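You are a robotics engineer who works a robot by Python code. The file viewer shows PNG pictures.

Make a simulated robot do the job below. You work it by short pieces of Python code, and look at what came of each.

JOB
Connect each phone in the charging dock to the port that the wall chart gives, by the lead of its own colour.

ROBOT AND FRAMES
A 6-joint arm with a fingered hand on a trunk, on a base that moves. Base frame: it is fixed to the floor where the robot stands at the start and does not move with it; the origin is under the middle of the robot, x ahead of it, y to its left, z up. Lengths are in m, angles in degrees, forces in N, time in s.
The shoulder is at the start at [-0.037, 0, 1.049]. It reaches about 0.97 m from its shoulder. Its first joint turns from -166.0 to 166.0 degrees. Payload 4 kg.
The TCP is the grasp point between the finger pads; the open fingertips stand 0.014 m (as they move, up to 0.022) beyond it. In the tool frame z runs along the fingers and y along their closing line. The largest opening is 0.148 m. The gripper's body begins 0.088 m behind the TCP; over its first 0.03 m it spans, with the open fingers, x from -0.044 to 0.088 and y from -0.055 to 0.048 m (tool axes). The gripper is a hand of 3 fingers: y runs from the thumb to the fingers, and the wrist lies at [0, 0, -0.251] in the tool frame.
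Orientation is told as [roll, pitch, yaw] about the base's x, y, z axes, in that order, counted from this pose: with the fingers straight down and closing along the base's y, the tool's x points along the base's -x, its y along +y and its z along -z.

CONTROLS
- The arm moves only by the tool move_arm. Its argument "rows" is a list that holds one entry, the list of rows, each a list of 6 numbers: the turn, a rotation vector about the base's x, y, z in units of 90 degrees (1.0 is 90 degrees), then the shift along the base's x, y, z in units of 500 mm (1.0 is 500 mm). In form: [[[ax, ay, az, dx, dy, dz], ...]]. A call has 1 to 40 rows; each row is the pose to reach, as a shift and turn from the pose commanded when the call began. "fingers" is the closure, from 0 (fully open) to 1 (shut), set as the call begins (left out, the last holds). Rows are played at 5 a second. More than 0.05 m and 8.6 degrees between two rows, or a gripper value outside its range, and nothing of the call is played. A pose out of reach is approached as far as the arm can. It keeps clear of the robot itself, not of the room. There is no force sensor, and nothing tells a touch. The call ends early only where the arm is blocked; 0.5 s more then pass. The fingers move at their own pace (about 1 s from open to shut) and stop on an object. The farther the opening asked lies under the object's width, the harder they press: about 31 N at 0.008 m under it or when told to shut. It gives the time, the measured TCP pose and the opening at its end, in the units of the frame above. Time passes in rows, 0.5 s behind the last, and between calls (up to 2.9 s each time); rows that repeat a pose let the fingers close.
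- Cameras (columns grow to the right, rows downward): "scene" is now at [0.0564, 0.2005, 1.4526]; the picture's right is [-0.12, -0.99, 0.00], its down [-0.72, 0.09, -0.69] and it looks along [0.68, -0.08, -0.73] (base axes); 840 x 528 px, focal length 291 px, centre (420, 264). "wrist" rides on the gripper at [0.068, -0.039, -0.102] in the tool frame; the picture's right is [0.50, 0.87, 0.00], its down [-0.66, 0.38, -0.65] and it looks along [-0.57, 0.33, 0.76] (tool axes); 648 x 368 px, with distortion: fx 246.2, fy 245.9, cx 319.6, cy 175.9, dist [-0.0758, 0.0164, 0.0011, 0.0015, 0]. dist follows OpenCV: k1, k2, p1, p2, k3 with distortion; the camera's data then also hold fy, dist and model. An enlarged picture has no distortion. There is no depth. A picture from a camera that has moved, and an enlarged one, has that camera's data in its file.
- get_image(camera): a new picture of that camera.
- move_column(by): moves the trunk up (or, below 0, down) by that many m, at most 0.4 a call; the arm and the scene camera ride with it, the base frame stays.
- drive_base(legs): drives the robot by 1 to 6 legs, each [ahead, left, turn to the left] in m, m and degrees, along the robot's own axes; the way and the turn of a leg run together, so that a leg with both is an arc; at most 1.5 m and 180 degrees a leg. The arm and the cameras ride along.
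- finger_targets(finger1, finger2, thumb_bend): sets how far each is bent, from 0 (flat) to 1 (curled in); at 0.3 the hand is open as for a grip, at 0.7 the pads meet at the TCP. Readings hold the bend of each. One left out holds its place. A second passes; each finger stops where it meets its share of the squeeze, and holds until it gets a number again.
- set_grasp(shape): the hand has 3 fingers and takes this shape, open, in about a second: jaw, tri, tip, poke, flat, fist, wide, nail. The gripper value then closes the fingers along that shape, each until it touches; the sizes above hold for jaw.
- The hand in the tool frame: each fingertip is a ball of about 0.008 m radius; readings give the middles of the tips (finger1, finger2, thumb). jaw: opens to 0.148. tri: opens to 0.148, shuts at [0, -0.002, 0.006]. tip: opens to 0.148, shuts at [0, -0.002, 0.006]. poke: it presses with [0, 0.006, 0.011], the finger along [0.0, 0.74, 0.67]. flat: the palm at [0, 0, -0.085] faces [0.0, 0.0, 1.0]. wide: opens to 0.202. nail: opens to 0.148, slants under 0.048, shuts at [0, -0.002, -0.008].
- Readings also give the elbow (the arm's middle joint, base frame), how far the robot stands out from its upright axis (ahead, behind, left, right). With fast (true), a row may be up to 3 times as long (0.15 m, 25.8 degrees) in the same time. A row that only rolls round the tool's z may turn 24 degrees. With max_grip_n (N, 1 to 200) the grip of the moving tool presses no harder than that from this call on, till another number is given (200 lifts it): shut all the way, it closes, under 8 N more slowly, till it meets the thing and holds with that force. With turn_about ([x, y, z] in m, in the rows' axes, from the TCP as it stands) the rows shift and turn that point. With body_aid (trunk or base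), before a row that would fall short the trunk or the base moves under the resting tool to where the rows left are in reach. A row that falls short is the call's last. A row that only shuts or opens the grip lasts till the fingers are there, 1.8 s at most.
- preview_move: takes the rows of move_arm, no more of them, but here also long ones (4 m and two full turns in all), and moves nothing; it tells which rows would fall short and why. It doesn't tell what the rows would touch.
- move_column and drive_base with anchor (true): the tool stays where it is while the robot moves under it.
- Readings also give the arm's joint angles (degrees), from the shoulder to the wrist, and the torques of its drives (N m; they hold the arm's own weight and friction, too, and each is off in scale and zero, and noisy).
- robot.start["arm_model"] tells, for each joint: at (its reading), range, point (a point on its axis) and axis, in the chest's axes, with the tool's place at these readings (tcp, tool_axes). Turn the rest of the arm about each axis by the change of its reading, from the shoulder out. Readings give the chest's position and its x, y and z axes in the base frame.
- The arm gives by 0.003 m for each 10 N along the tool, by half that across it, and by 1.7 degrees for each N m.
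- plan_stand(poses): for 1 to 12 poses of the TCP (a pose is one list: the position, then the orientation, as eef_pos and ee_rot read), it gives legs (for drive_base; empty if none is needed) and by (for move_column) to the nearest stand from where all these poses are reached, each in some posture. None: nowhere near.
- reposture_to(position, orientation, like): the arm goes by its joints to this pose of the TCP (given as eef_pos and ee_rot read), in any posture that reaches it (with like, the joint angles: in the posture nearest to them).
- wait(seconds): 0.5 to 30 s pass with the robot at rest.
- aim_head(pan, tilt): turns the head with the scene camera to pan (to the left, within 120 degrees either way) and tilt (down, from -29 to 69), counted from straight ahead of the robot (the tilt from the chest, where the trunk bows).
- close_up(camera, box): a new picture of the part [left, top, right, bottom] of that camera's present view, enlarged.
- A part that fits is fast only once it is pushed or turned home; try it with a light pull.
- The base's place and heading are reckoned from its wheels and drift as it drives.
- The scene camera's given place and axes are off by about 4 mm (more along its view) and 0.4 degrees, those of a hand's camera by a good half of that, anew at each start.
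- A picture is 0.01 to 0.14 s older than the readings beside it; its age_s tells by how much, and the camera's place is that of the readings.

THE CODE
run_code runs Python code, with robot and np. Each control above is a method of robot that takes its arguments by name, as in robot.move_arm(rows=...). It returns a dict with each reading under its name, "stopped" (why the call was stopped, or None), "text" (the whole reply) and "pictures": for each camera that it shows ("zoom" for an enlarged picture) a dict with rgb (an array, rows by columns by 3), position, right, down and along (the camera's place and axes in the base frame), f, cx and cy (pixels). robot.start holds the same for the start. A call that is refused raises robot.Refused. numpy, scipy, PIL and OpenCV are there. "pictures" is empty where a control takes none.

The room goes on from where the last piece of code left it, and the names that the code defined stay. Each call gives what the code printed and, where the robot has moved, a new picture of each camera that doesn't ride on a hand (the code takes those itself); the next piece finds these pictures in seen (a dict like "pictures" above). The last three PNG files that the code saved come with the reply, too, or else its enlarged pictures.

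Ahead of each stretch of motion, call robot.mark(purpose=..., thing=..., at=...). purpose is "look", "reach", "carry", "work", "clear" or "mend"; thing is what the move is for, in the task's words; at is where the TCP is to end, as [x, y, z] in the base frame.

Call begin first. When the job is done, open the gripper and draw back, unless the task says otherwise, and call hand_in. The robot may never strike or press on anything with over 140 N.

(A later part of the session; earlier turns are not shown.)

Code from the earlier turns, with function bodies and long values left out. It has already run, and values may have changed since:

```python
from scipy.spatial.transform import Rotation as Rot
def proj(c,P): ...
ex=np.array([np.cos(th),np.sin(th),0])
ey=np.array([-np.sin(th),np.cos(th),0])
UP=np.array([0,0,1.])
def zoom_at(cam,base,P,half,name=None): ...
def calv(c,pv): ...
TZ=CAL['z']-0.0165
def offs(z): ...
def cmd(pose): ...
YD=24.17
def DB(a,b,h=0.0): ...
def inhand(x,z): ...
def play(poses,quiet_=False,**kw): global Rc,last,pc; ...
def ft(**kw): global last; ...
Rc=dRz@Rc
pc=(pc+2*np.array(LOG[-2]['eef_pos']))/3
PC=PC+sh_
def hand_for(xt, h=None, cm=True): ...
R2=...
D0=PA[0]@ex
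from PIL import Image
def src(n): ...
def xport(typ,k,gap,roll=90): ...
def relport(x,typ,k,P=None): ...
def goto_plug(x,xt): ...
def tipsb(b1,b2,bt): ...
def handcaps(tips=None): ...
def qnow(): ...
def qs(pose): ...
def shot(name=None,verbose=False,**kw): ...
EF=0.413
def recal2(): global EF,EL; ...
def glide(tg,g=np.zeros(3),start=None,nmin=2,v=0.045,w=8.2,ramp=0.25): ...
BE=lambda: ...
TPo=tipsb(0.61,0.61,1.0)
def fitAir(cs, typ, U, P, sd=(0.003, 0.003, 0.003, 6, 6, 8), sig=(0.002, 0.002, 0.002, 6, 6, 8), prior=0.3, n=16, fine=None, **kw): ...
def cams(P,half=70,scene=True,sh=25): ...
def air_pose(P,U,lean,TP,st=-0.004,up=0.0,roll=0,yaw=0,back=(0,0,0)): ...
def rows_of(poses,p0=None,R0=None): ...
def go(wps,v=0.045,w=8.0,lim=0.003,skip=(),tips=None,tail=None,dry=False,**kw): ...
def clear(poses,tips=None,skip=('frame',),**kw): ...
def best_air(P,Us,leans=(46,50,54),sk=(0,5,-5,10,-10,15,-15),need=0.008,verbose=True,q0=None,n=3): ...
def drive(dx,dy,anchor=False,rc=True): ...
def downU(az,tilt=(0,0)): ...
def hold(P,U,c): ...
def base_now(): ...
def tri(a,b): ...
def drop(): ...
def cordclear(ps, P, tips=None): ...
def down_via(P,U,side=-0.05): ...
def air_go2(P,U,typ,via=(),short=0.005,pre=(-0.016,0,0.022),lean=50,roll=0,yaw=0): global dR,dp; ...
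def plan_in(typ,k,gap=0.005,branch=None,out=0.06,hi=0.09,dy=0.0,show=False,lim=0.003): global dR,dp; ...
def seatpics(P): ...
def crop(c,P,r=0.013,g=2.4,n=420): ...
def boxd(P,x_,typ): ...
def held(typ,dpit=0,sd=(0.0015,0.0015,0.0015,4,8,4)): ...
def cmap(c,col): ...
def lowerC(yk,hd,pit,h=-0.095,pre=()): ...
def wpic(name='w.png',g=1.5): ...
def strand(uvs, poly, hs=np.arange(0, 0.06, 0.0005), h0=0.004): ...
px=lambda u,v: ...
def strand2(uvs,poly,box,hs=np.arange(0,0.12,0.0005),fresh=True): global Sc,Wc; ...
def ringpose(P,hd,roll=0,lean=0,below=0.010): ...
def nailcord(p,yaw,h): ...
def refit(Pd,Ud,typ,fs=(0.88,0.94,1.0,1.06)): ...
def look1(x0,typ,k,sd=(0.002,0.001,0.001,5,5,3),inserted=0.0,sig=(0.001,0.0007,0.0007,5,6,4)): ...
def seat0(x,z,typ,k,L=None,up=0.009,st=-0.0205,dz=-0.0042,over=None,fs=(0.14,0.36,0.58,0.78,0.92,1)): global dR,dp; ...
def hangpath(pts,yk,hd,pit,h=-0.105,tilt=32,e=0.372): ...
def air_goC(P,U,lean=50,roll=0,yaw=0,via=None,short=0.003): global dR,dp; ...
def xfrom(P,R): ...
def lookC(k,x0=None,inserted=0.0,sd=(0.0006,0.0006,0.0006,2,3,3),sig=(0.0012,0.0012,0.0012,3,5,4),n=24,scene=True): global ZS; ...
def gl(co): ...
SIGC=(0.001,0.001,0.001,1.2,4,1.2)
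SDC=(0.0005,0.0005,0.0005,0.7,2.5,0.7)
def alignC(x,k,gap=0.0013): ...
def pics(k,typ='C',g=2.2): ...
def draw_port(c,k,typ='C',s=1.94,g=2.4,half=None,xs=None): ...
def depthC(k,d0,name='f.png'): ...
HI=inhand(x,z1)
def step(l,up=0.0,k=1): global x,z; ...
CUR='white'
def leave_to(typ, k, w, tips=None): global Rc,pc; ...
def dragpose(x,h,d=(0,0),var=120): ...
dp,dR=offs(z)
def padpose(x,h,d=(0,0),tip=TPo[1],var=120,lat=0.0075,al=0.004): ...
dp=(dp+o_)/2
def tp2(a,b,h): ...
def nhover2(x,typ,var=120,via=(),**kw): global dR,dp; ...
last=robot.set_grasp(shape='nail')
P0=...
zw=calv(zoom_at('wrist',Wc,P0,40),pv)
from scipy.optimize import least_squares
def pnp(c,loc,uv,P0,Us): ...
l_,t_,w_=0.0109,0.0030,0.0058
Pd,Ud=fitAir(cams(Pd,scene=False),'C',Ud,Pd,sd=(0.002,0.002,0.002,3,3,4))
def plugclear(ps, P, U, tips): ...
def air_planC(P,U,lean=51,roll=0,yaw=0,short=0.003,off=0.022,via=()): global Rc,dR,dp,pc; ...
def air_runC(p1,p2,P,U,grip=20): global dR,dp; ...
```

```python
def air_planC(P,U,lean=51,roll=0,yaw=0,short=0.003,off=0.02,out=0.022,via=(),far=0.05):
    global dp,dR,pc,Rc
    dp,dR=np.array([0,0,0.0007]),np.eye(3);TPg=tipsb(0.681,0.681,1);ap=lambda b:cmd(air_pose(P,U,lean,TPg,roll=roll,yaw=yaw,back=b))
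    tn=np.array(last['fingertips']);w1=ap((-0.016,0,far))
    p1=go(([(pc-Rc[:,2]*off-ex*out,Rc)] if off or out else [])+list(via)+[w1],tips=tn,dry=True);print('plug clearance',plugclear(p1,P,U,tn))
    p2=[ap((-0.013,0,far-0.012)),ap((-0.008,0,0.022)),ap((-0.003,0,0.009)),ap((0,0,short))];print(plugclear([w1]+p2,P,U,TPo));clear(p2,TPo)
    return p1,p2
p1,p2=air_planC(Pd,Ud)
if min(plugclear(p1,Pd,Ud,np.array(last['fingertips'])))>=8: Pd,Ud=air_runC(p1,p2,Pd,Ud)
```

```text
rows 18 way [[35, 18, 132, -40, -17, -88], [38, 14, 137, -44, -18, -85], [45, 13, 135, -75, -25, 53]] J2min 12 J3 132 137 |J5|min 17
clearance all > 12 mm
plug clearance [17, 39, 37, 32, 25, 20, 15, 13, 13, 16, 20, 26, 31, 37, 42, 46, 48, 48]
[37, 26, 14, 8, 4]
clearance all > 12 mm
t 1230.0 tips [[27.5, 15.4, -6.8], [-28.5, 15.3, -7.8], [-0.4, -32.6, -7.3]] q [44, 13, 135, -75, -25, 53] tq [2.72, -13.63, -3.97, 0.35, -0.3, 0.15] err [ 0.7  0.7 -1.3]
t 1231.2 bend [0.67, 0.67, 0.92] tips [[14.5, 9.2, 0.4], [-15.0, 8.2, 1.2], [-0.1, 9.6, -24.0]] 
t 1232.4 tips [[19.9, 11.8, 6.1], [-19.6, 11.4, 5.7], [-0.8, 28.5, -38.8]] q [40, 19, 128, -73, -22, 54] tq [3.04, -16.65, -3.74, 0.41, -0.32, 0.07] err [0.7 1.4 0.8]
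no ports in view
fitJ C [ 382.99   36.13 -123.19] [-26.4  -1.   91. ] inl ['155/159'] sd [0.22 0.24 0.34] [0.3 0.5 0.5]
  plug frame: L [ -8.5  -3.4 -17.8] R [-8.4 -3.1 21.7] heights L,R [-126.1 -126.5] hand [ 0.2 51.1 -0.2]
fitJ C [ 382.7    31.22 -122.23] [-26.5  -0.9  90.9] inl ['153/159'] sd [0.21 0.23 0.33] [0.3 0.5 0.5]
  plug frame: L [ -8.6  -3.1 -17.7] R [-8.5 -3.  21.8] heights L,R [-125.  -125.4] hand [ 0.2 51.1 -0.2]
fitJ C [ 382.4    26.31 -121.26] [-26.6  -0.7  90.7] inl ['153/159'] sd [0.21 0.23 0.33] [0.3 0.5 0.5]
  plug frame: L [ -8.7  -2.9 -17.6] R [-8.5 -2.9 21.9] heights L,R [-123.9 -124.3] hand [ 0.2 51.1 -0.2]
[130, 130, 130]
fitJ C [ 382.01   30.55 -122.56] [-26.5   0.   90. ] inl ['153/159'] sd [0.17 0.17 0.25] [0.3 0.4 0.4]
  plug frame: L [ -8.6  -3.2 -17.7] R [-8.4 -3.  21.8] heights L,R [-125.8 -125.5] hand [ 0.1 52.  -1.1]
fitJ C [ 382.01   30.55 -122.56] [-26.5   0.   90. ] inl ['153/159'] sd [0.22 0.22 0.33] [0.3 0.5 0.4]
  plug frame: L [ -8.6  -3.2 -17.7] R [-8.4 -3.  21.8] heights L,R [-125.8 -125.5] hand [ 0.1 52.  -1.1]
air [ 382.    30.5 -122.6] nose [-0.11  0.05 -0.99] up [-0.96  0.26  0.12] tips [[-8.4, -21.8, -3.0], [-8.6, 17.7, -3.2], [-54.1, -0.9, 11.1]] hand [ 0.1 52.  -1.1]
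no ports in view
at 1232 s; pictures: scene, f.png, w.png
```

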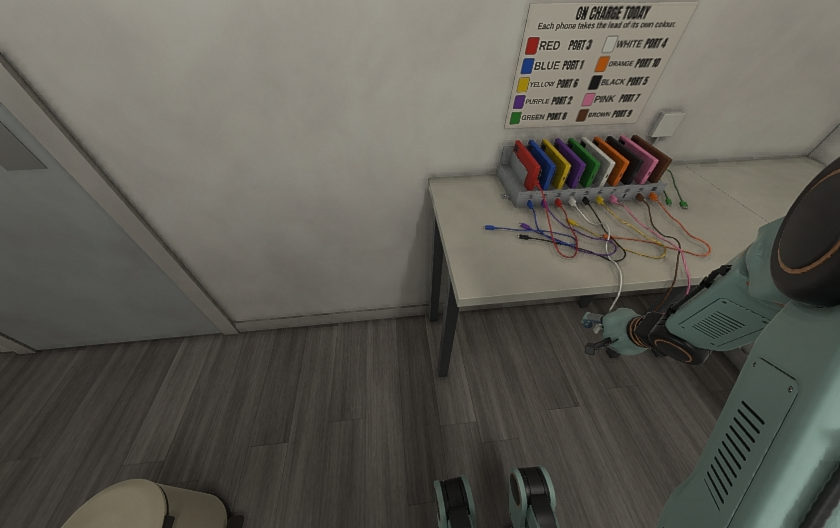

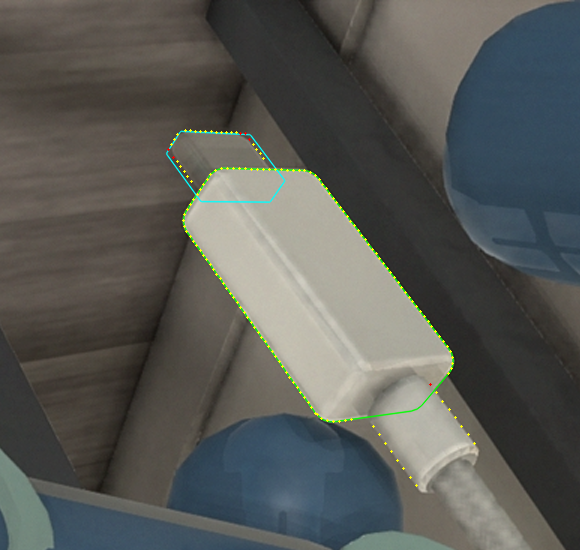

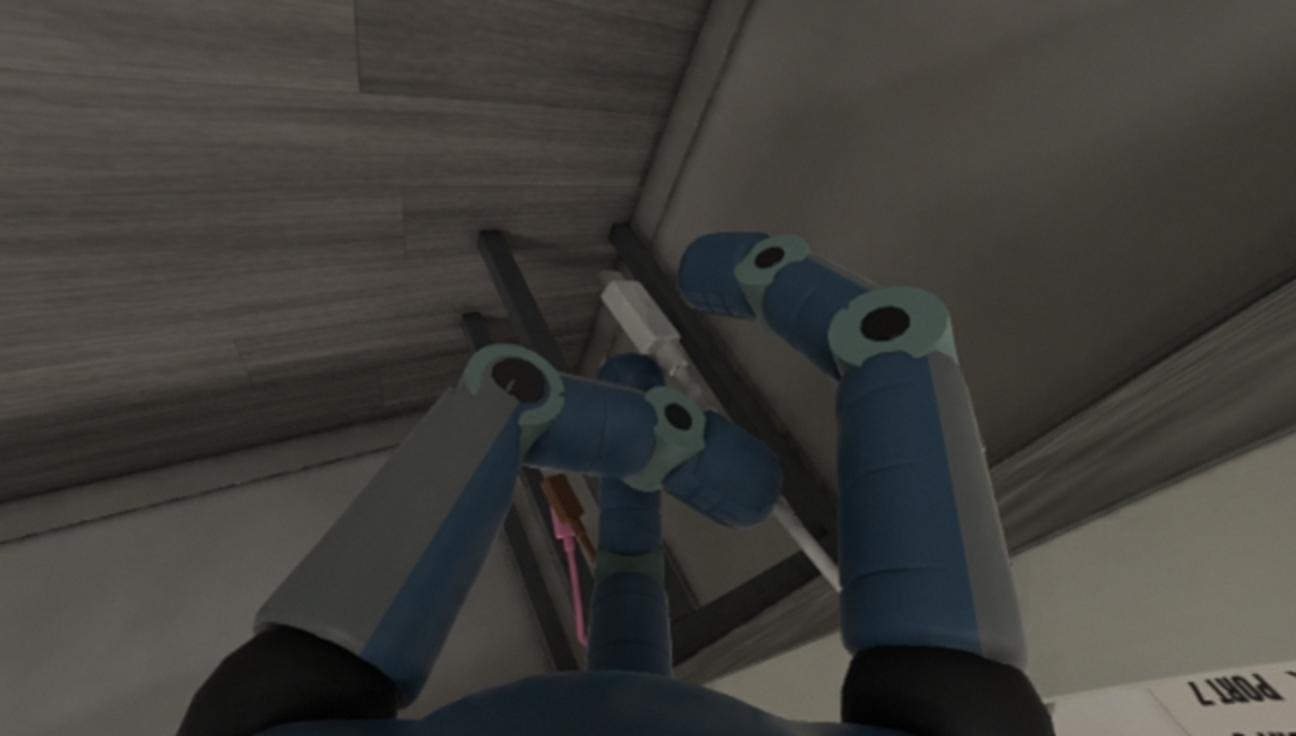

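```python
def air_pinchC(P,U,lean=51,roll=0,yaw=0,st=-0.0052,up=0.0003,b=0.712):
    global HI
    TPg=tipsb(0.681,0.681,1);tg=cmd(air_pose(P,U,lean,TPg,st=st,up=up,roll=roll,yaw=yaw))
    if np.linalg.norm(tg[0]-pc)>0.0007: play(glide(tg,nmin=2))
    ft(finger1=b,finger2=b);cs=cams(P,scene=False);P,U=fitAir(cs,'C',U,P,sd=(0.002,0.002,0.002,4,4,5));HI=hold(P,U,cs[0]);return P,U
Pd,Ud=air_pinchC(Pd,Ud)
```

```text
t 1233.1 tips [[19.9, 11.8, 6.1], [-19.6, 11.4, 5.7], [-0.8, 28.5, -38.8]] q [40, 19, 129, -68, -23, 51] tq [3.31, -16.05, -4.12, 0.2, -0.32, 0.14] err [-0.6  0.8  1. ]
t 1234.3 bend [0.69, 0.69, 1.0] tips [[9.3, 2.8, 5.9], [-8.8, 3.1, 6.2], [0.2, 27.9, -40.1]] 
no ports in view
fitJ C [ 381.9    32.04 -120.71] [-25.8   2.2  85.2] inl ['33/72'] sd [0.98 0.86 1.14] [1.1 1.9 2.9]
  plug frame: L [-2.   1.6 -7.5] R [-2.3  0.4 10.6] heights L,R [-119.8 -119.5] hand [-0.3 51.   0.2]
fitJ C [ 382.8    31.81 -120.88] [-23.8  -0.4  85.3] inl ['34/71'] sd [0.99 0.72 0.97] [1.4 2.2 2.9]
  plug frame: L [-2.7  1.6 -7.4] R [-3.6  0.5 10.7] heights L,R [-119.8 -119.5] hand [-0.3 51.   0.2]
air [ 380.    29.6 -122.5] nose [-0.11 -0.   -0.99] up [-0.98  0.18  0.11] tips [[-3.6, -10.7, 0.5], [-2.7, 7.4, 1.6], [-54.7, 0.3, 10.5]] hand [-3.  51.2  4.9]
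ray fix -1.6; tips at [-2.4 -0.8 -0. ]
at 1234 s; pictures: scene, w.png, f.png
```

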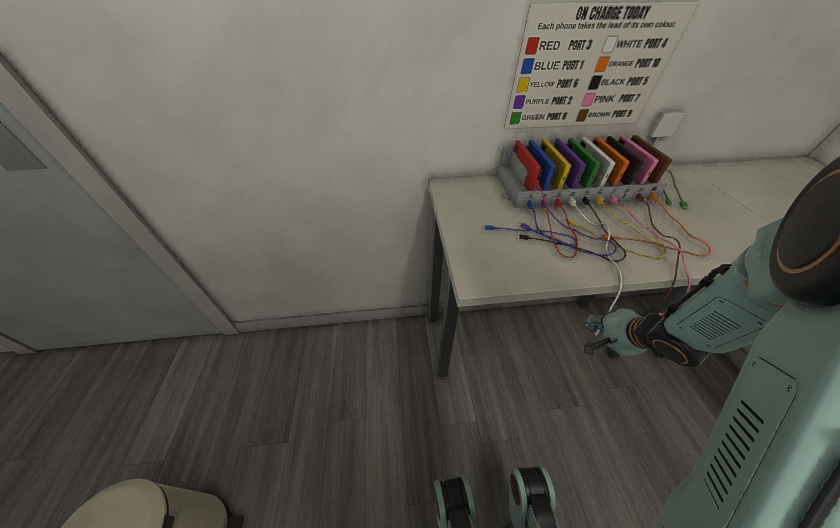

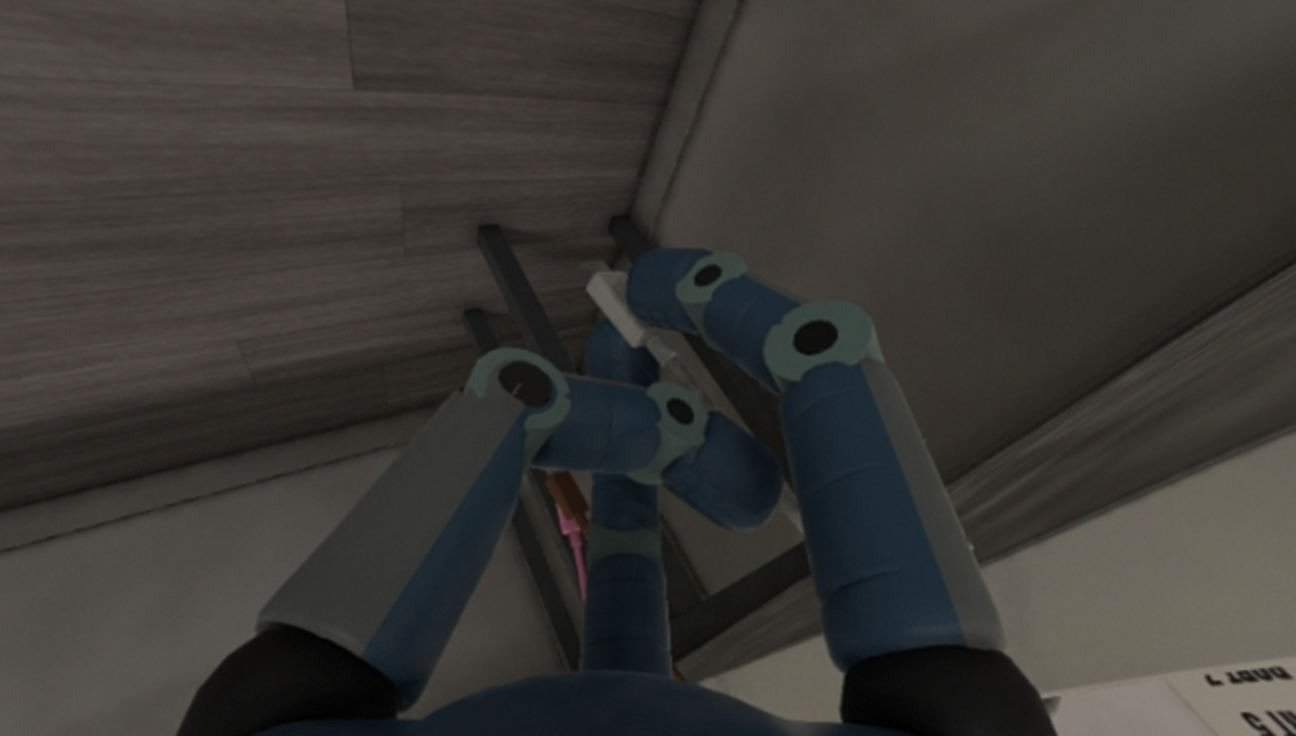

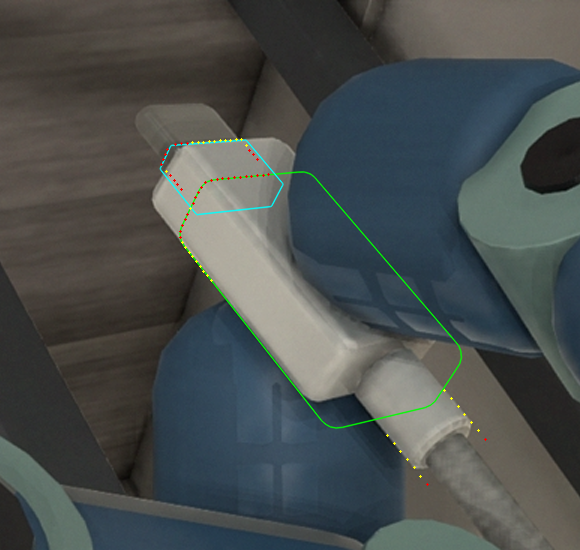

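```python
cs=cams(Pd,scene=False);U0=np.array(Ud)
Pd,Ud=fitAir(cs,'C',U0,Pd+U0[:,0]*0.004+U0[:,2]*0.0005,sd=(0.0012,0.0012,0.0012,3,3,4));HI=hold(Pd,Ud,cs[0])
print(base_now(),BE()@PC[5])
for br in (1,-1):
    ps=plan_in('C',6,dy=0.0,branch=br,show=True)
```

```text
no ports in view
fitJ C [ 377.84   29.36 -125.99] [-29.6   3.7  93.3] inl ['75/82'] sd [0.51 0.47 0.56] [0.4 0.6 0.7]
  plug frame: L [-6.1  0.6 -7.9] R [-6.2  0.5 10.2] heights L,R [-125.3 -126.4] hand [-3.  51.2  4.9]
fitJ C [ 377.44   29.26 -125.66] [-29.7   3.8  93.6] inl ['76/83'] sd [0.55 0.5  0.6 ] [0.4 0.6 0.7]
  plug frame: L [-5.8  0.2 -8.1] R [-5.9  0.2 10. ] heights L,R [-125.3 -126.4] hand [-3.  51.2  4.9]
air [ 378.6   30.8 -125.1] nose [-0.17  0.07 -0.98] up [-0.96  0.24  0.18] tips [[-5.9, -10.0, 0.2], [-5.8, 8.1, 0.2], [-56.7, -1.0, 13.1]] hand [-0.1 47.4  1.2]
ray fix -0.2; tips at [-5.8 -0.8  0. ]
(np.float64(-0.029097240121562142), np.float64(0.3077444891745554)) [ 0.7315 -0.0941  0.8823]
branch [38, 51, 30, 44, 53, 130] vert False rows 28 clear 12.0  J3max 135 ok True
branch [38, 51, 30, 44, 53, 130] vert True rows 34 clear 12.0  J3max 130 ok True
[ 373.   32. -113.] [-0.16  0.07 -0.98] [ 40.  18. 129. -66. -22.  50.]
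[367.  34. -91.] [-0.09  0.13 -0.99] [ 38.  13. 133. -51. -18.  51.]
[362.  36. -63.] [ 0.01  0.19 -0.98] [ 35.   8. 135. -34. -13.  52.]
[358.  37. -31.] [ 0.15  0.25 -0.96] [ 34.   3. 135. -19.  -8.  54.]
[357.  38.  -1.] [ 0.31  0.29 -0.91] [ 33.  -1. 135.  -6.  -3.  56.]
[366.  36.  28.] [ 0.47  0.31 -0.82] [ 33.  -4. 132.   6.   3.  59.]
[386.  27.  61.] [ 0.64  0.31 -0.71] [ 34.  -5. 126.  17.   8.  63.]
[417.  13.  92.] [ 0.78  0.29 -0.56] [ 36.  -3. 119.  27.  14.  69.]
[454.  -5. 116.] [ 0.88  0.25 -0.41] [ 38.   0. 110.  35.  20.  75.]
[492. -23. 121.] [ 0.94  0.19 -0.27] [ 39.   7. 101.  42.  26.  83.]
[537. -45. 121.] [ 0.98  0.12 -0.16] [41. 15. 89. 47. 34. 94.]
[600. -73. 117.] [ 1.    0.04 -0.06] [ 42.  27.  70.  50.  43. 108.]
[667. -97. 107.] [ 1. -0.  0.] [ 41.  43.  45.  49.  51. 123.]
[698. -95.  92.] [ 1.  0. -0.] [ 39.  50.  31.  44.  53. 130.]
branch [38, 51, 30, -136, -53, -50] vert False rows 29 clear 12.0  J3max 134 ok True
branch [38, 51, 30, -136, -53, -50] vert True rows 36 clear 12.0  J3max 130 ok True
[ 373.   31. -114.] [-0.17  0.04 -0.98] [ 41.  19. 129. -68. -23.  49.]
[367.  29. -95.] [-0.18 -0.13 -0.97] [ 42.  16. 130. -69. -23.  36.]
[361.  27. -72.] [-0.15 -0.33 -0.93] [ 43.  12. 132. -71. -23.  22.]
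[356.  25. -46.] [-0.07 -0.51 -0.86] [ 44.   8. 133. -73. -24.   8.]
[353.  23. -17.] [ 0.03 -0.66 -0.75] [ 46.   4. 134. -75. -25.  -4.]
[354.  22.  12.] [ 0.16 -0.77 -0.62] [ 47.   0. 134. -78. -26. -16.]
[366.  16.  42.] [ 0.32 -0.82 -0.48] [ 48.  -2. 132. -82. -27. -27.]
[390.   6.  75.] [ 0.48 -0.82 -0.32] [ 48.  -2. 127. -86. -29. -37.]
[425.  -9. 105.] [ 0.63 -0.75 -0.18] [ 48.   0. 120. -91. -31. -45.]
[467. -26. 121.] [ 0.77 -0.63 -0.08] [ 47.   5. 110. -98. -34. -52.]
[514. -45. 122.] [ 0.89 -0.45 -0.03] [  46.   13.   97. -106.  -38.  -57.]
[572. -67. 119.] [ 0.97 -0.25 -0.01] [  45.   23.   80. -116.  -43.  -59.]
[638. -89. 113.] [ 1.   -0.05 -0.  ] [  42.   36.   57. -127.  -48.  -60.]
[687. -96.  98.] [ 1.    0.01 -0.  ] [  39.   47.   37. -134.  -52.  -53.]
[701. -95.  90.] [1. 0. 0.] [  38.   51.   30. -136.  -53.  -50.]
at 1234 s; pictures: scene, w.png, f.png
```

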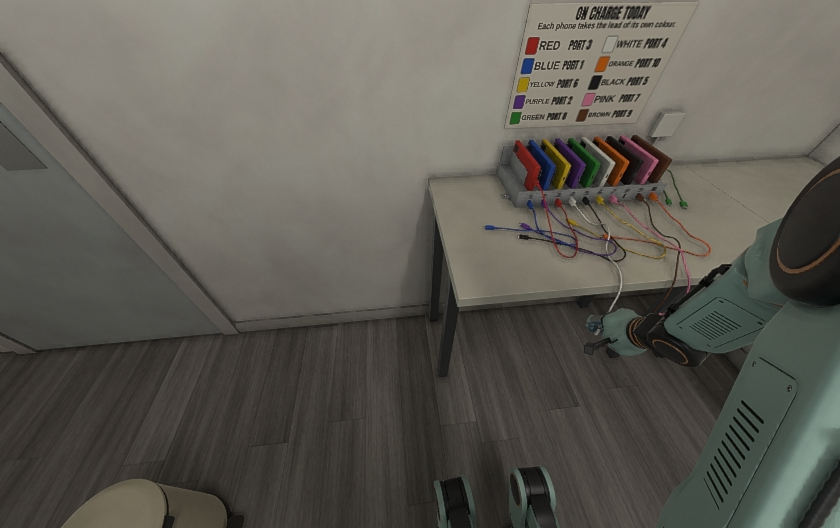

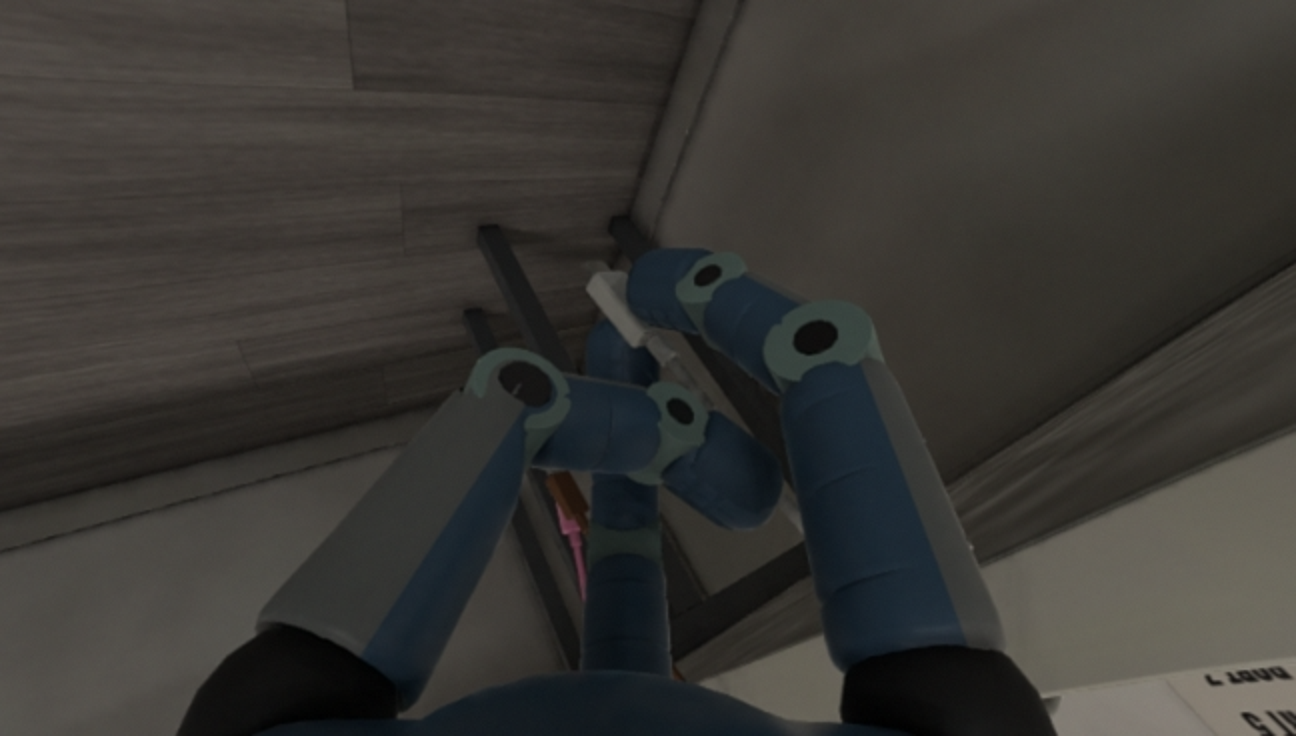

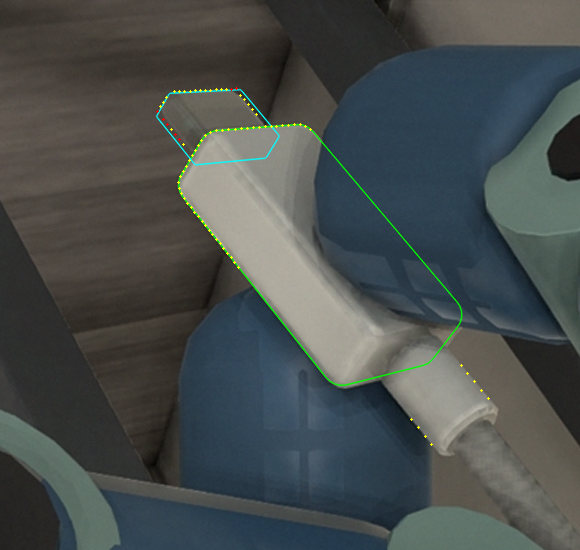

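```python
print(qs(hand_for(xport('C',6,-0.016))))
ps=plan_in('C',6,dy=-0.02,branch=-1,show=True)
b_=hand_for(xport('C',6,-0.016));print(robot.preview_move(rows=[rows_of(ps+[b_])])['text'][:300])
# distance of the hand to the hanging brown cord
K=np.array([DB(0.395,-0.085,h) for h in np.arange(-0.11,0.0,0.01)]+[DB(0.42,-0.11,0.0),DB(0.46,-0.15,0.005)])
C_=handcaps(np.array(last['fingertips']));t=np.linspace(0,1,7)[:,None];pts=np.vstack([a+(b-a)*t for _,a,b,r in C_]);rad=np.repeat([c[3] for c in C_],7)
print([round(float((np.linalg.norm((p+pts@R.T)[:,None]-K[None],axis=2)-rad[:,None]).min()*1e3)) for p,R in ps])
```

```text
[]
branch [38, 51, 30, -136, -53, -50] vert False rows 29 clear 12.0  J3max 133 ok True
branch [38, 51, 30, -136, -53, -50] vert True rows 36 clear 12.0  J3max 130 ok True
[ 373.   30. -114.] [-0.17  0.04 -0.98] [ 41.  19. 129. -68. -23.  49.]
[367.  24. -96.] [-0.18 -0.14 -0.97] [ 42.  16. 130. -69. -23.  36.]
[361.  17. -73.] [-0.15 -0.34 -0.93] [ 44.  13. 131. -71. -23.  22.]
[357.  11. -47.] [-0.08 -0.52 -0.85] [ 45.   9. 132. -73. -24.   8.]
[353.   5. -17.] [ 0.02 -0.67 -0.74] [ 47.   5. 132. -76. -25.  -5.]
[354.   2.  11.] [ 0.15 -0.78 -0.61] [ 49.   2. 132. -79. -26. -17.]
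[366.  -3.  42.] [ 0.3  -0.83 -0.46] [ 49.   0. 130. -82. -27. -28.]
[390. -12.  74.] [ 0.47 -0.83 -0.31] [ 49.  -0. 126. -86. -29. -37.]
[425. -24. 105.] [ 0.62 -0.76 -0.17] [ 49.   2. 119. -92. -31. -45.]
[467. -38. 121.] [ 0.77 -0.63 -0.07] [ 48.   6. 109. -98. -34. -52.]
[514. -54. 122.] [ 0.89 -0.46 -0.02] [  47.   14.   97. -107.  -38.  -57.]
[571. -73. 119.] [ 0.97 -0.25 -0.  ] [  45.   24.   80. -116.  -43.  -59.]
[637. -91. 113.] [ 1.   -0.05 -0.  ] [  42.   36.   57. -127.  -48.  -60.]
[687. -95.  98.] [ 1.    0.01 -0.  ] [  39.   47.   37. -134.  -52.  -53.]
[701. -95.  90.] [1. 0. 0.] [  38.   51.   30. -136.  -53.  -50.]
would fall short: row 30 (row 30: the arm is stretched; short by 0.009 m and 0.0 degrees; the last pose is in reach with the trunk moved by 0.2 m; with body_aid the robot looks for a place from which the rows are in reach)
fingertips at the last pose, as now bent (base frame): [[0.694, 0.231, 0.884]
[73, 72, 72, 72, 73, 75, 78, 78, 81, 82, 85, 87, 91, 92, 96, 103, 108, 116, 118, 116, 116, 121, 125, 141, 164, 174, 177, 180, 180]
at 1234 s; pictures: scene
```

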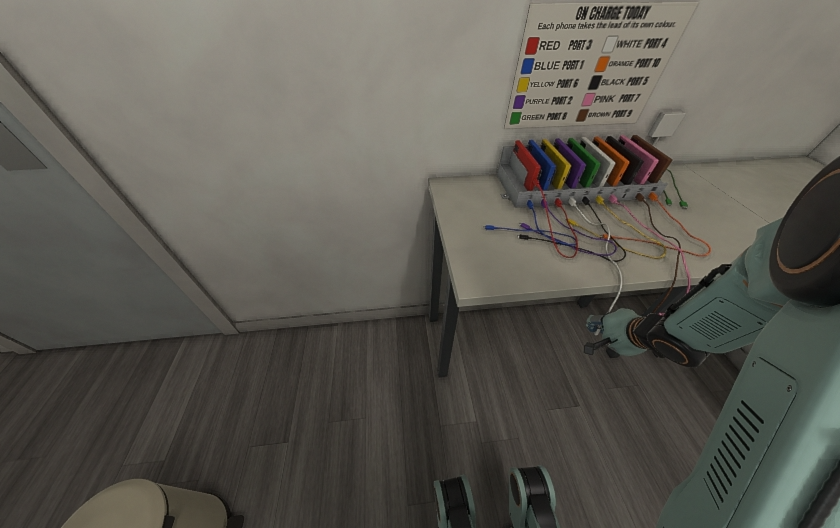

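```python
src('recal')
robot.mark(purpose='carry',thing='white lead, phone plug (stand for phones 2 to 6)',at=pc.tolist())
drive(0.0,-0.055,anchor=True);recal2();print(base_now(),EF,D0,YD)
```

```text
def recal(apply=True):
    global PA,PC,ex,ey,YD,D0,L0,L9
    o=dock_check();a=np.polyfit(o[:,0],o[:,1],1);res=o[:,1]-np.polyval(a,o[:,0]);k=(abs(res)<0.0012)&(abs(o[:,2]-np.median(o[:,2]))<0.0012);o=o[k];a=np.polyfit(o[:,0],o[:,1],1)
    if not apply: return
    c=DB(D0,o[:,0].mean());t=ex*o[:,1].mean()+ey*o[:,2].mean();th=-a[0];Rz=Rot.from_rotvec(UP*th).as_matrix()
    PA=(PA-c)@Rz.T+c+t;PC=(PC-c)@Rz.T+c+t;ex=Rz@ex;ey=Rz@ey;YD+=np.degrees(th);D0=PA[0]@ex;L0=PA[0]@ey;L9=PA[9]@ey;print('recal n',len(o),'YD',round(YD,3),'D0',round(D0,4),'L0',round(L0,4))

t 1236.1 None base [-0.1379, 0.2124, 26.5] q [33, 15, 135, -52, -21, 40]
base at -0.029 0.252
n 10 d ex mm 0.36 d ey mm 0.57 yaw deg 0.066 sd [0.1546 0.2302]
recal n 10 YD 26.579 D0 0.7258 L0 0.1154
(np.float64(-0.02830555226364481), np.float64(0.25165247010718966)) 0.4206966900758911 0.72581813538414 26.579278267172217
at 1236 s; pictures: scene, 4776_zoom.png, 4777_zoom.png, 4778_zoom.png
```

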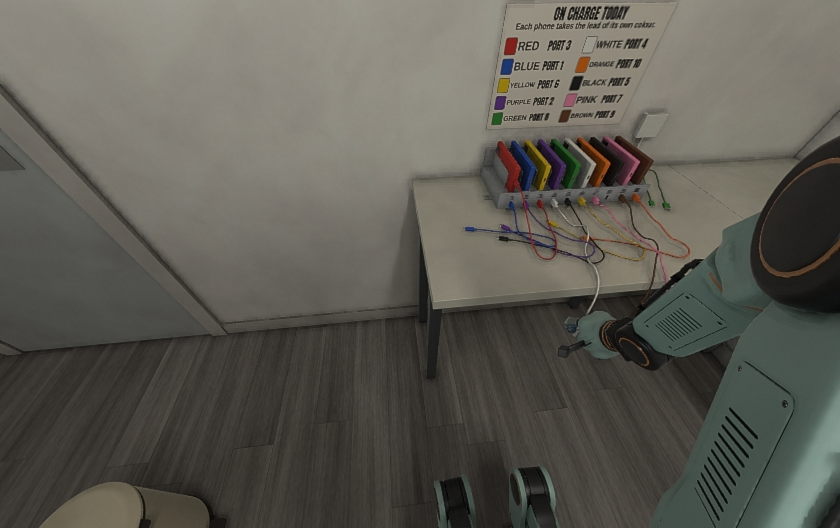

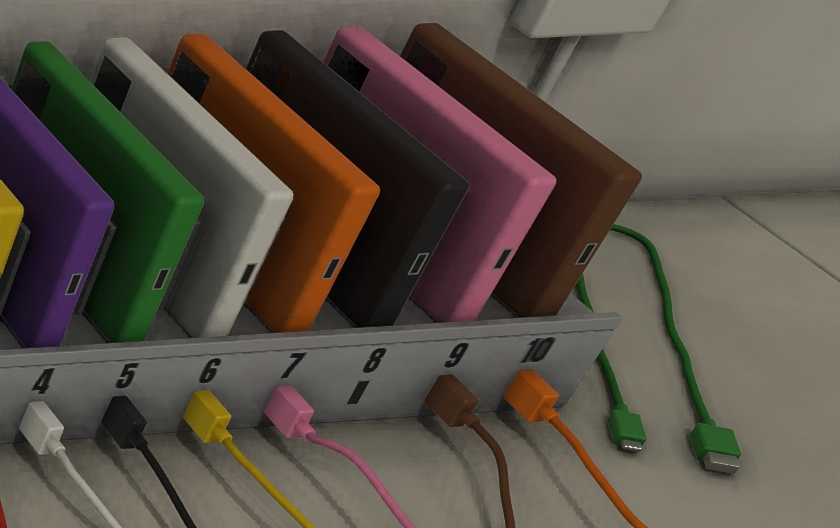

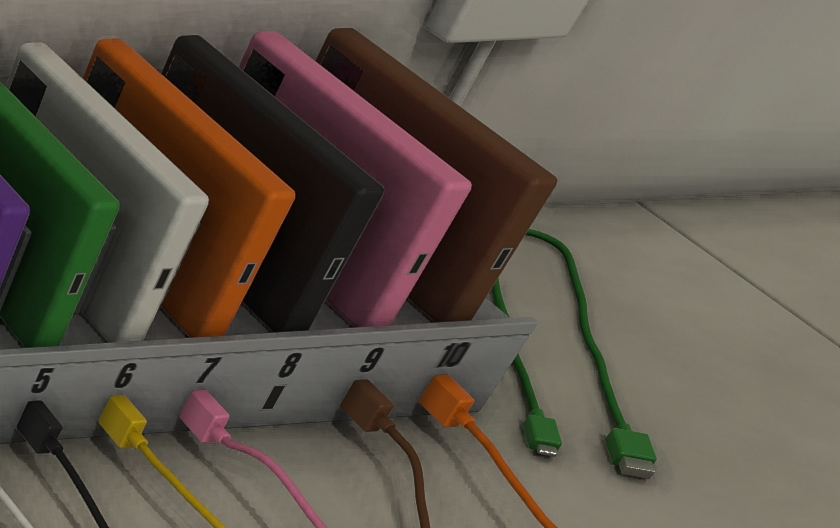

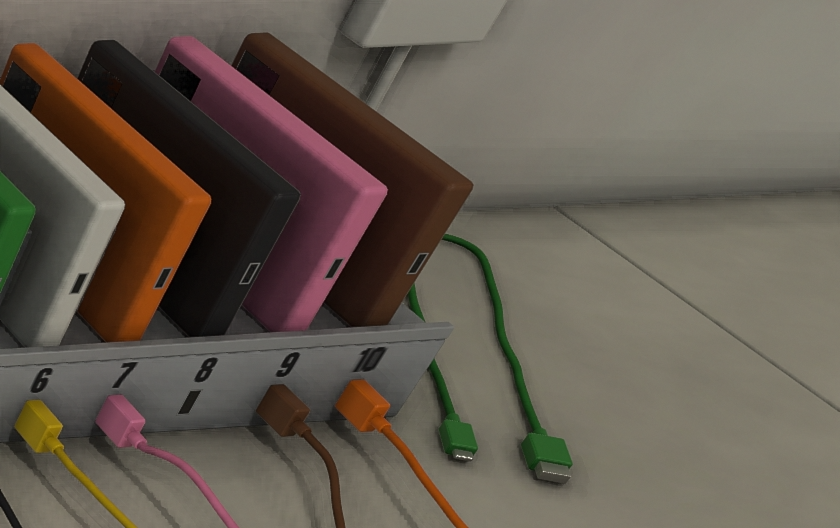

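```python
print(qs(hand_for(xport('C',6,-0.016))))
ps=plan_in('C',6,dy=-0.02,branch=-1)
b_=hand_for(xport('C',6,-0.016));t_=robot.preview_move(rows=[rows_of(ps+[b_])])['text'];print(t_[:200])
if 'every row' in t_:
    robot.mark(purpose='carry',thing='white lead, phone plug to phone 6',at=ps[-1][0].tolist());play(ps)
    x,z=lookC(6,sig=SIGC,sd=SDC)
```

```text
[[33, 45, 41, -137, -46, -49], [33, 45, 41, 43, 47, 131]]
branch [34, 40, 50, -133, -44, -55] vert False rows 29 clear 12.0  J3max 140 ok True
branch [34, 40, 50, -133, -44, -55] vert True rows 35 clear 12.0  J3max 135 ok True
every row is in reach
fingertips at the last pose, as now bent (base frame): [[0.692, 0.232, 0.881], [0.684, 0.247, 0.882], [0.643, 0.217, 0.896]]
t 1242.3 tips [[8.4, 4.8, 7.1], [-8.9, 4.6, 6.3], [-0.9, 28.1, -41.2]] q [34, 40, 50, -133, -44, -55] tq [3.92, -27.28, -8.43, 0.79, 0.48, 0.04] err [-1.7 -1.8  0.6]
   tieE n 63 (20 horiz) score 0.37 shift [-0.05 -0.01]
   tieE n 72 (24 horiz) score 0.33 shift [-0.11  0.11]
fitJ C [707.16 -92.92  80.5 ] [-0.4 -2.3 91.6] inl ['69/83', '32/36'] sd [0.04 0.08 0.08] [0.3 0.5 0.6]
  plug frame: L [-5.8  1.  -7.8] R [-5.2  0.4  9.5] heights L,R [81.9 80.8] hand [26.7 47.4  1.3]
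  tip rel port: ahead -7.40 left 1.31 up -3.28 | yaw -0.4 pitch -2.3 roll 91.6
at 1242 s; pictures: scene, w.png, f.png
```

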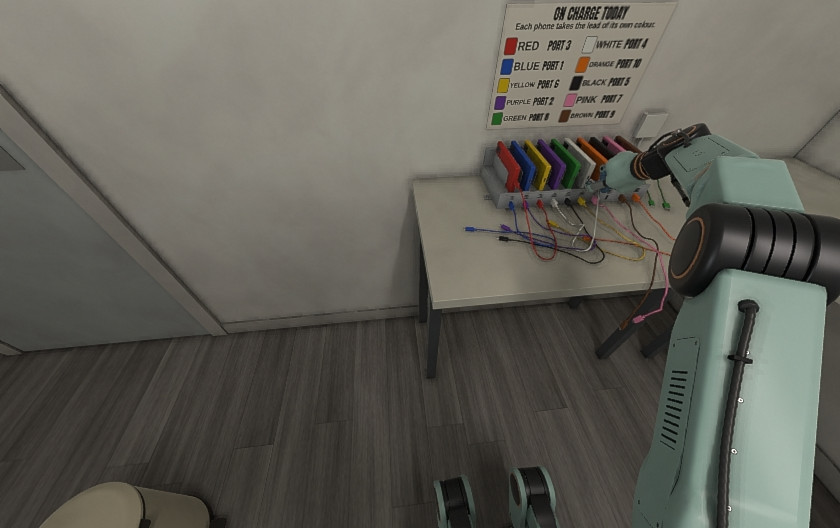

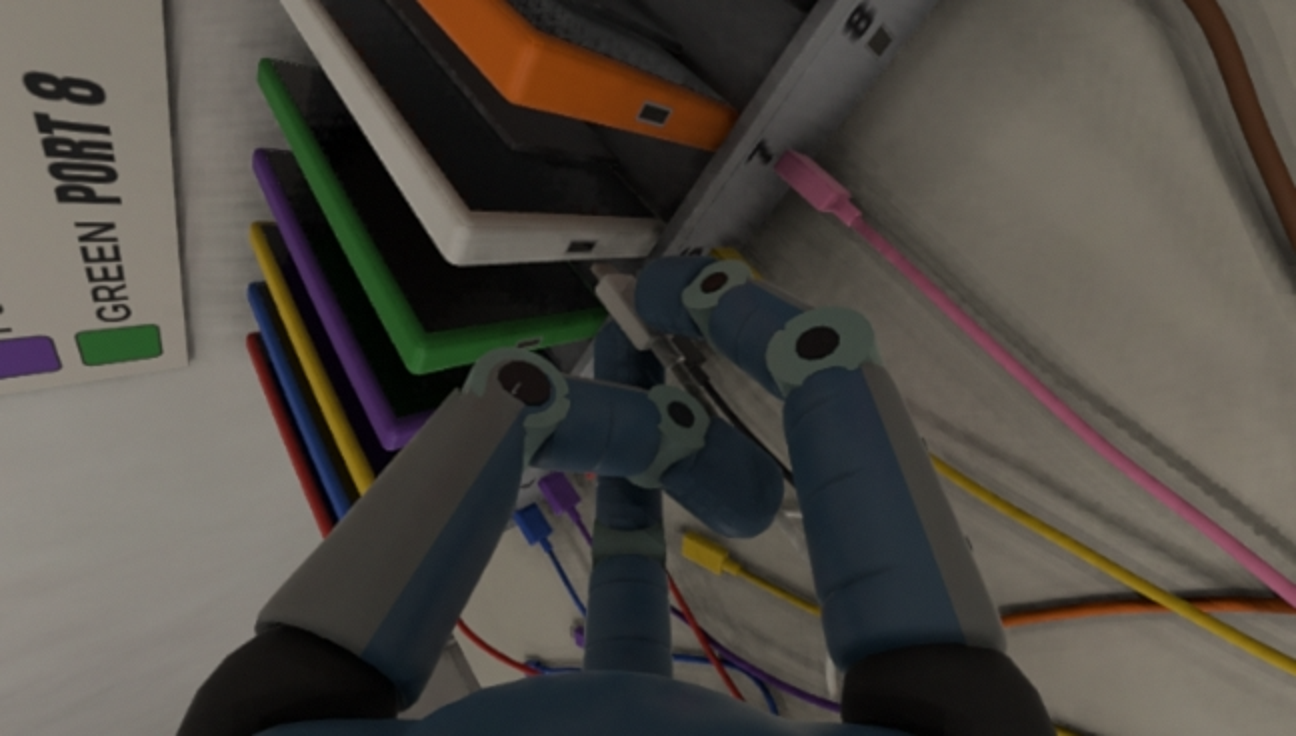

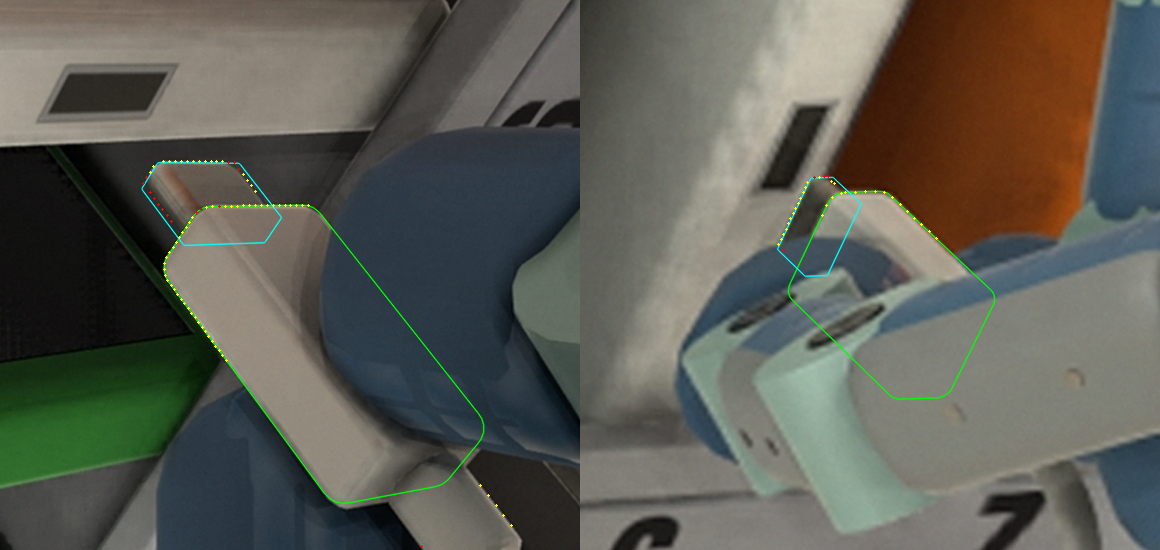

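```python
HI=inhand(x,z);robot.mark(purpose='work',thing='white lead, plug into phone 6',at=goto_plug(x,xport('C',6,0.0013))[0].tolist());x,z=alignC(x,6)
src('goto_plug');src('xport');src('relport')
```

```text
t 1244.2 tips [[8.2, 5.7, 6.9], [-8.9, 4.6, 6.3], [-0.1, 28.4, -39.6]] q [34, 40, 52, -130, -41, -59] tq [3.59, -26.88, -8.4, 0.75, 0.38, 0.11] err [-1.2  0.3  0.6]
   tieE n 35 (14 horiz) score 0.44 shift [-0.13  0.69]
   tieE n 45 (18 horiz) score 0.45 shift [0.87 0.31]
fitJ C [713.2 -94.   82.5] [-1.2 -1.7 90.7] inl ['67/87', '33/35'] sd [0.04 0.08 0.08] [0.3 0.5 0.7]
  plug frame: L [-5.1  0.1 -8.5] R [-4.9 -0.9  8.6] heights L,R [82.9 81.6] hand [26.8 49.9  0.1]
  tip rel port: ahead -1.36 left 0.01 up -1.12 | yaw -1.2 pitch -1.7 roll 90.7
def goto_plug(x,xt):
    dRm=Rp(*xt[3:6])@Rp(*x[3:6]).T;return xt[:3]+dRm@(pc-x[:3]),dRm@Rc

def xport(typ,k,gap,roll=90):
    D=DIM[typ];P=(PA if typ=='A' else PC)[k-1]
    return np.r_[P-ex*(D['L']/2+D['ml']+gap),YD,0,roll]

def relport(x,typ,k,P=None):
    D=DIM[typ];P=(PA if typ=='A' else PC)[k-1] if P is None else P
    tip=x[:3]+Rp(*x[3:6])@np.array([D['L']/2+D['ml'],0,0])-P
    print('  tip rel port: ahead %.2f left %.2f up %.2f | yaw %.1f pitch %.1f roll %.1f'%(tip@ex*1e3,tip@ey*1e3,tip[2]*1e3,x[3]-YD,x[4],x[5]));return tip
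at 1244 s; pictures: scene, w.png, f.png
```

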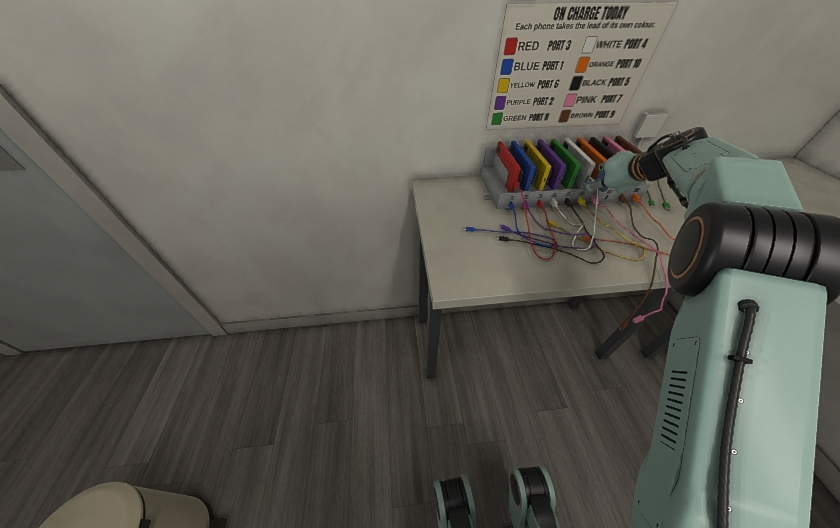

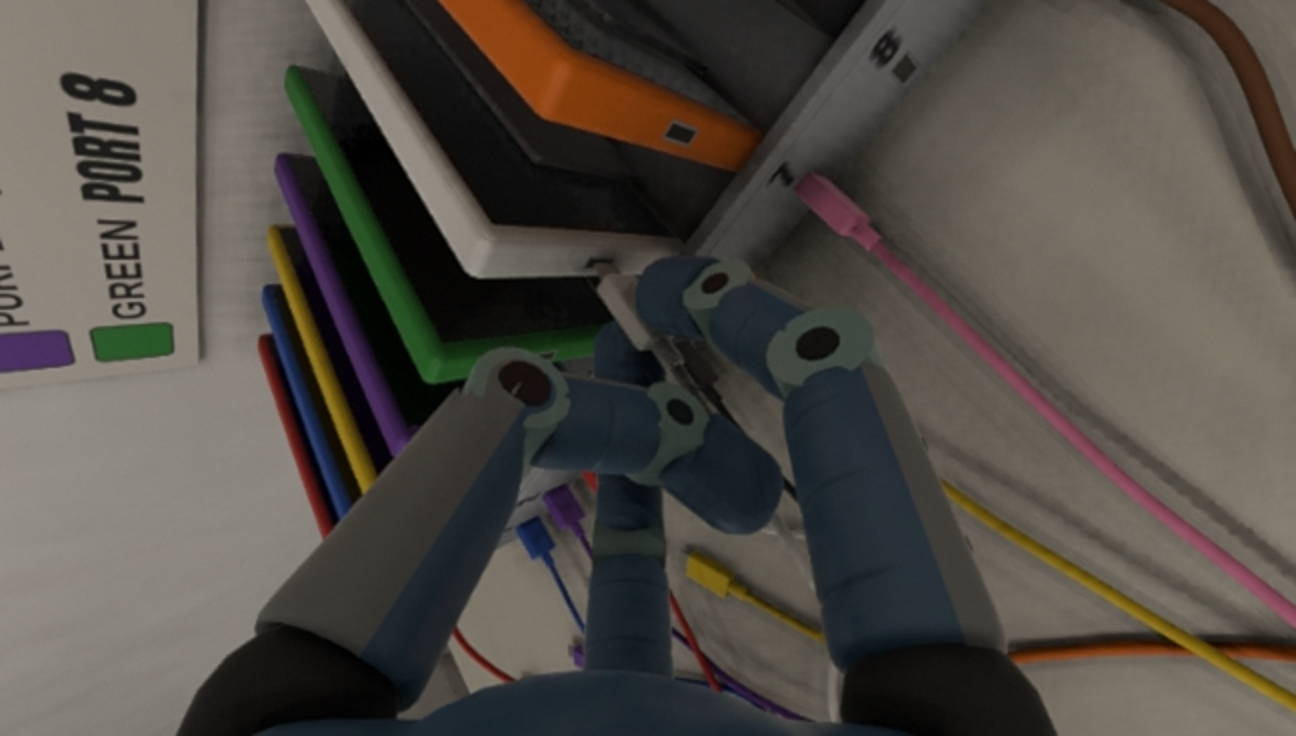

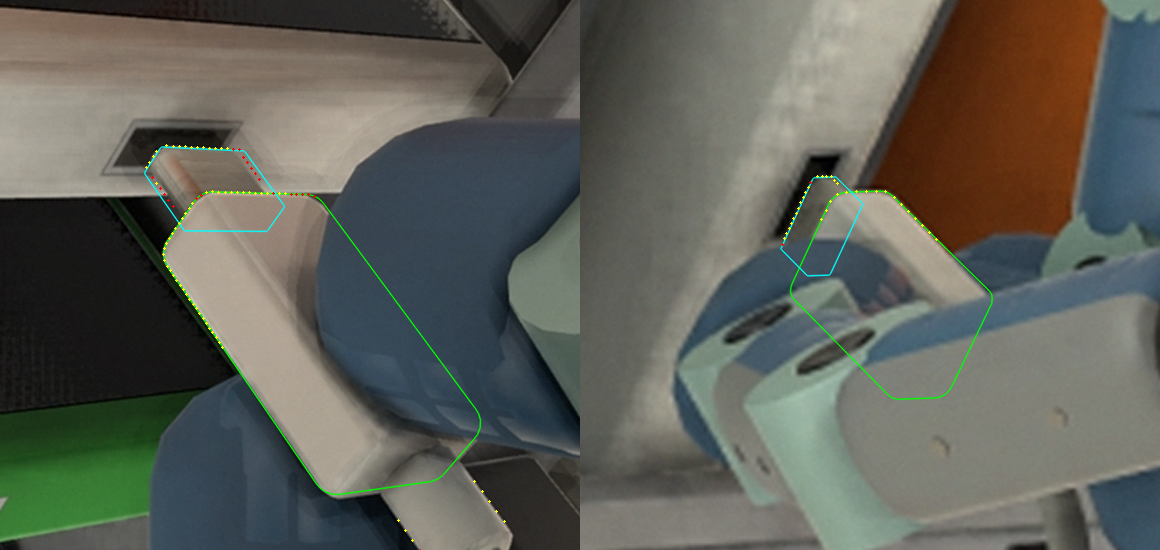

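```python
def pushC(x,k,L=(0.5,2.2,4.5,7),drop=0.08):
    t=relport(x,'C',k);c=-ey*(t@ey)-UP*t[2];p0=pc.copy();robot.mark(purpose='work',thing='%s lead, plug into phone %d'%(CUR,k),at=(p0+ex*0.016).tolist())
    play([(p0+c+ex*l*1e-3-UP*drop*1e-3*max(0,l-3),Rc) for l in L])
def seeC(k,x0,ins=0.003):
    W,pv=shot(verbose=False);z1=calv(zoom_at('wrist',calv(W,pv),PC[k-1]-ex*0.006,50),pv);Image.fromarray(draw_port(z1,k)).save('a.png')
    return lookC(k,x0=x0,sig=(0.003,0.001,0.001,3,4,3),sd=(0.001,0.0005,0.0005,1,2,1),inserted=ins)
pushC(x,6,L=(0.4,2.0,4.0,6.0))
x,z=seeC(6,x+np.r_[ex*0.003+UP*0.001,0,0,0])
```

```text
tip rel port: ahead -1.36 left 0.01 up -1.12 | yaw -1.2 pitch -1.7 roll 90.7
t 1245.5 tips [[7.9, 7.3, 7.1], [-8.5, 5.4, 7.4], [0.0, 28.5, -42.0]] q [34, 41, 50, -131, -42, -58] tq [2.16, -26.46, -9.72, 1.23, 0.76, 0.13] err [-3.4 -0.4  0.4]
   tieE n 29 (8 horiz) score 0.35 shift [-0.16  0.73]
   tieE n 54 (18 horiz) score 0.27 shift [1.04 0.45]
fitJ C [715.46 -93.48  82.65] [-2.9 -0.4 91.9] inl ['50/54', '12/14'] sd [0.05 0.13 0.13] [0.7 1.1 1.1]
  plug frame: L [-3.7  0.1 -7.5] R [-4.3 -0.7  9. ] heights L,R [83.  81.7] hand [27.  49.6  0.1]
  tip rel port: ahead 0.89 left 0.02 up -0.57 | yaw -2.9 pitch -0.4 roll 91.9
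at 1245 s; pictures: scene, a.png, w.png, f.png
```

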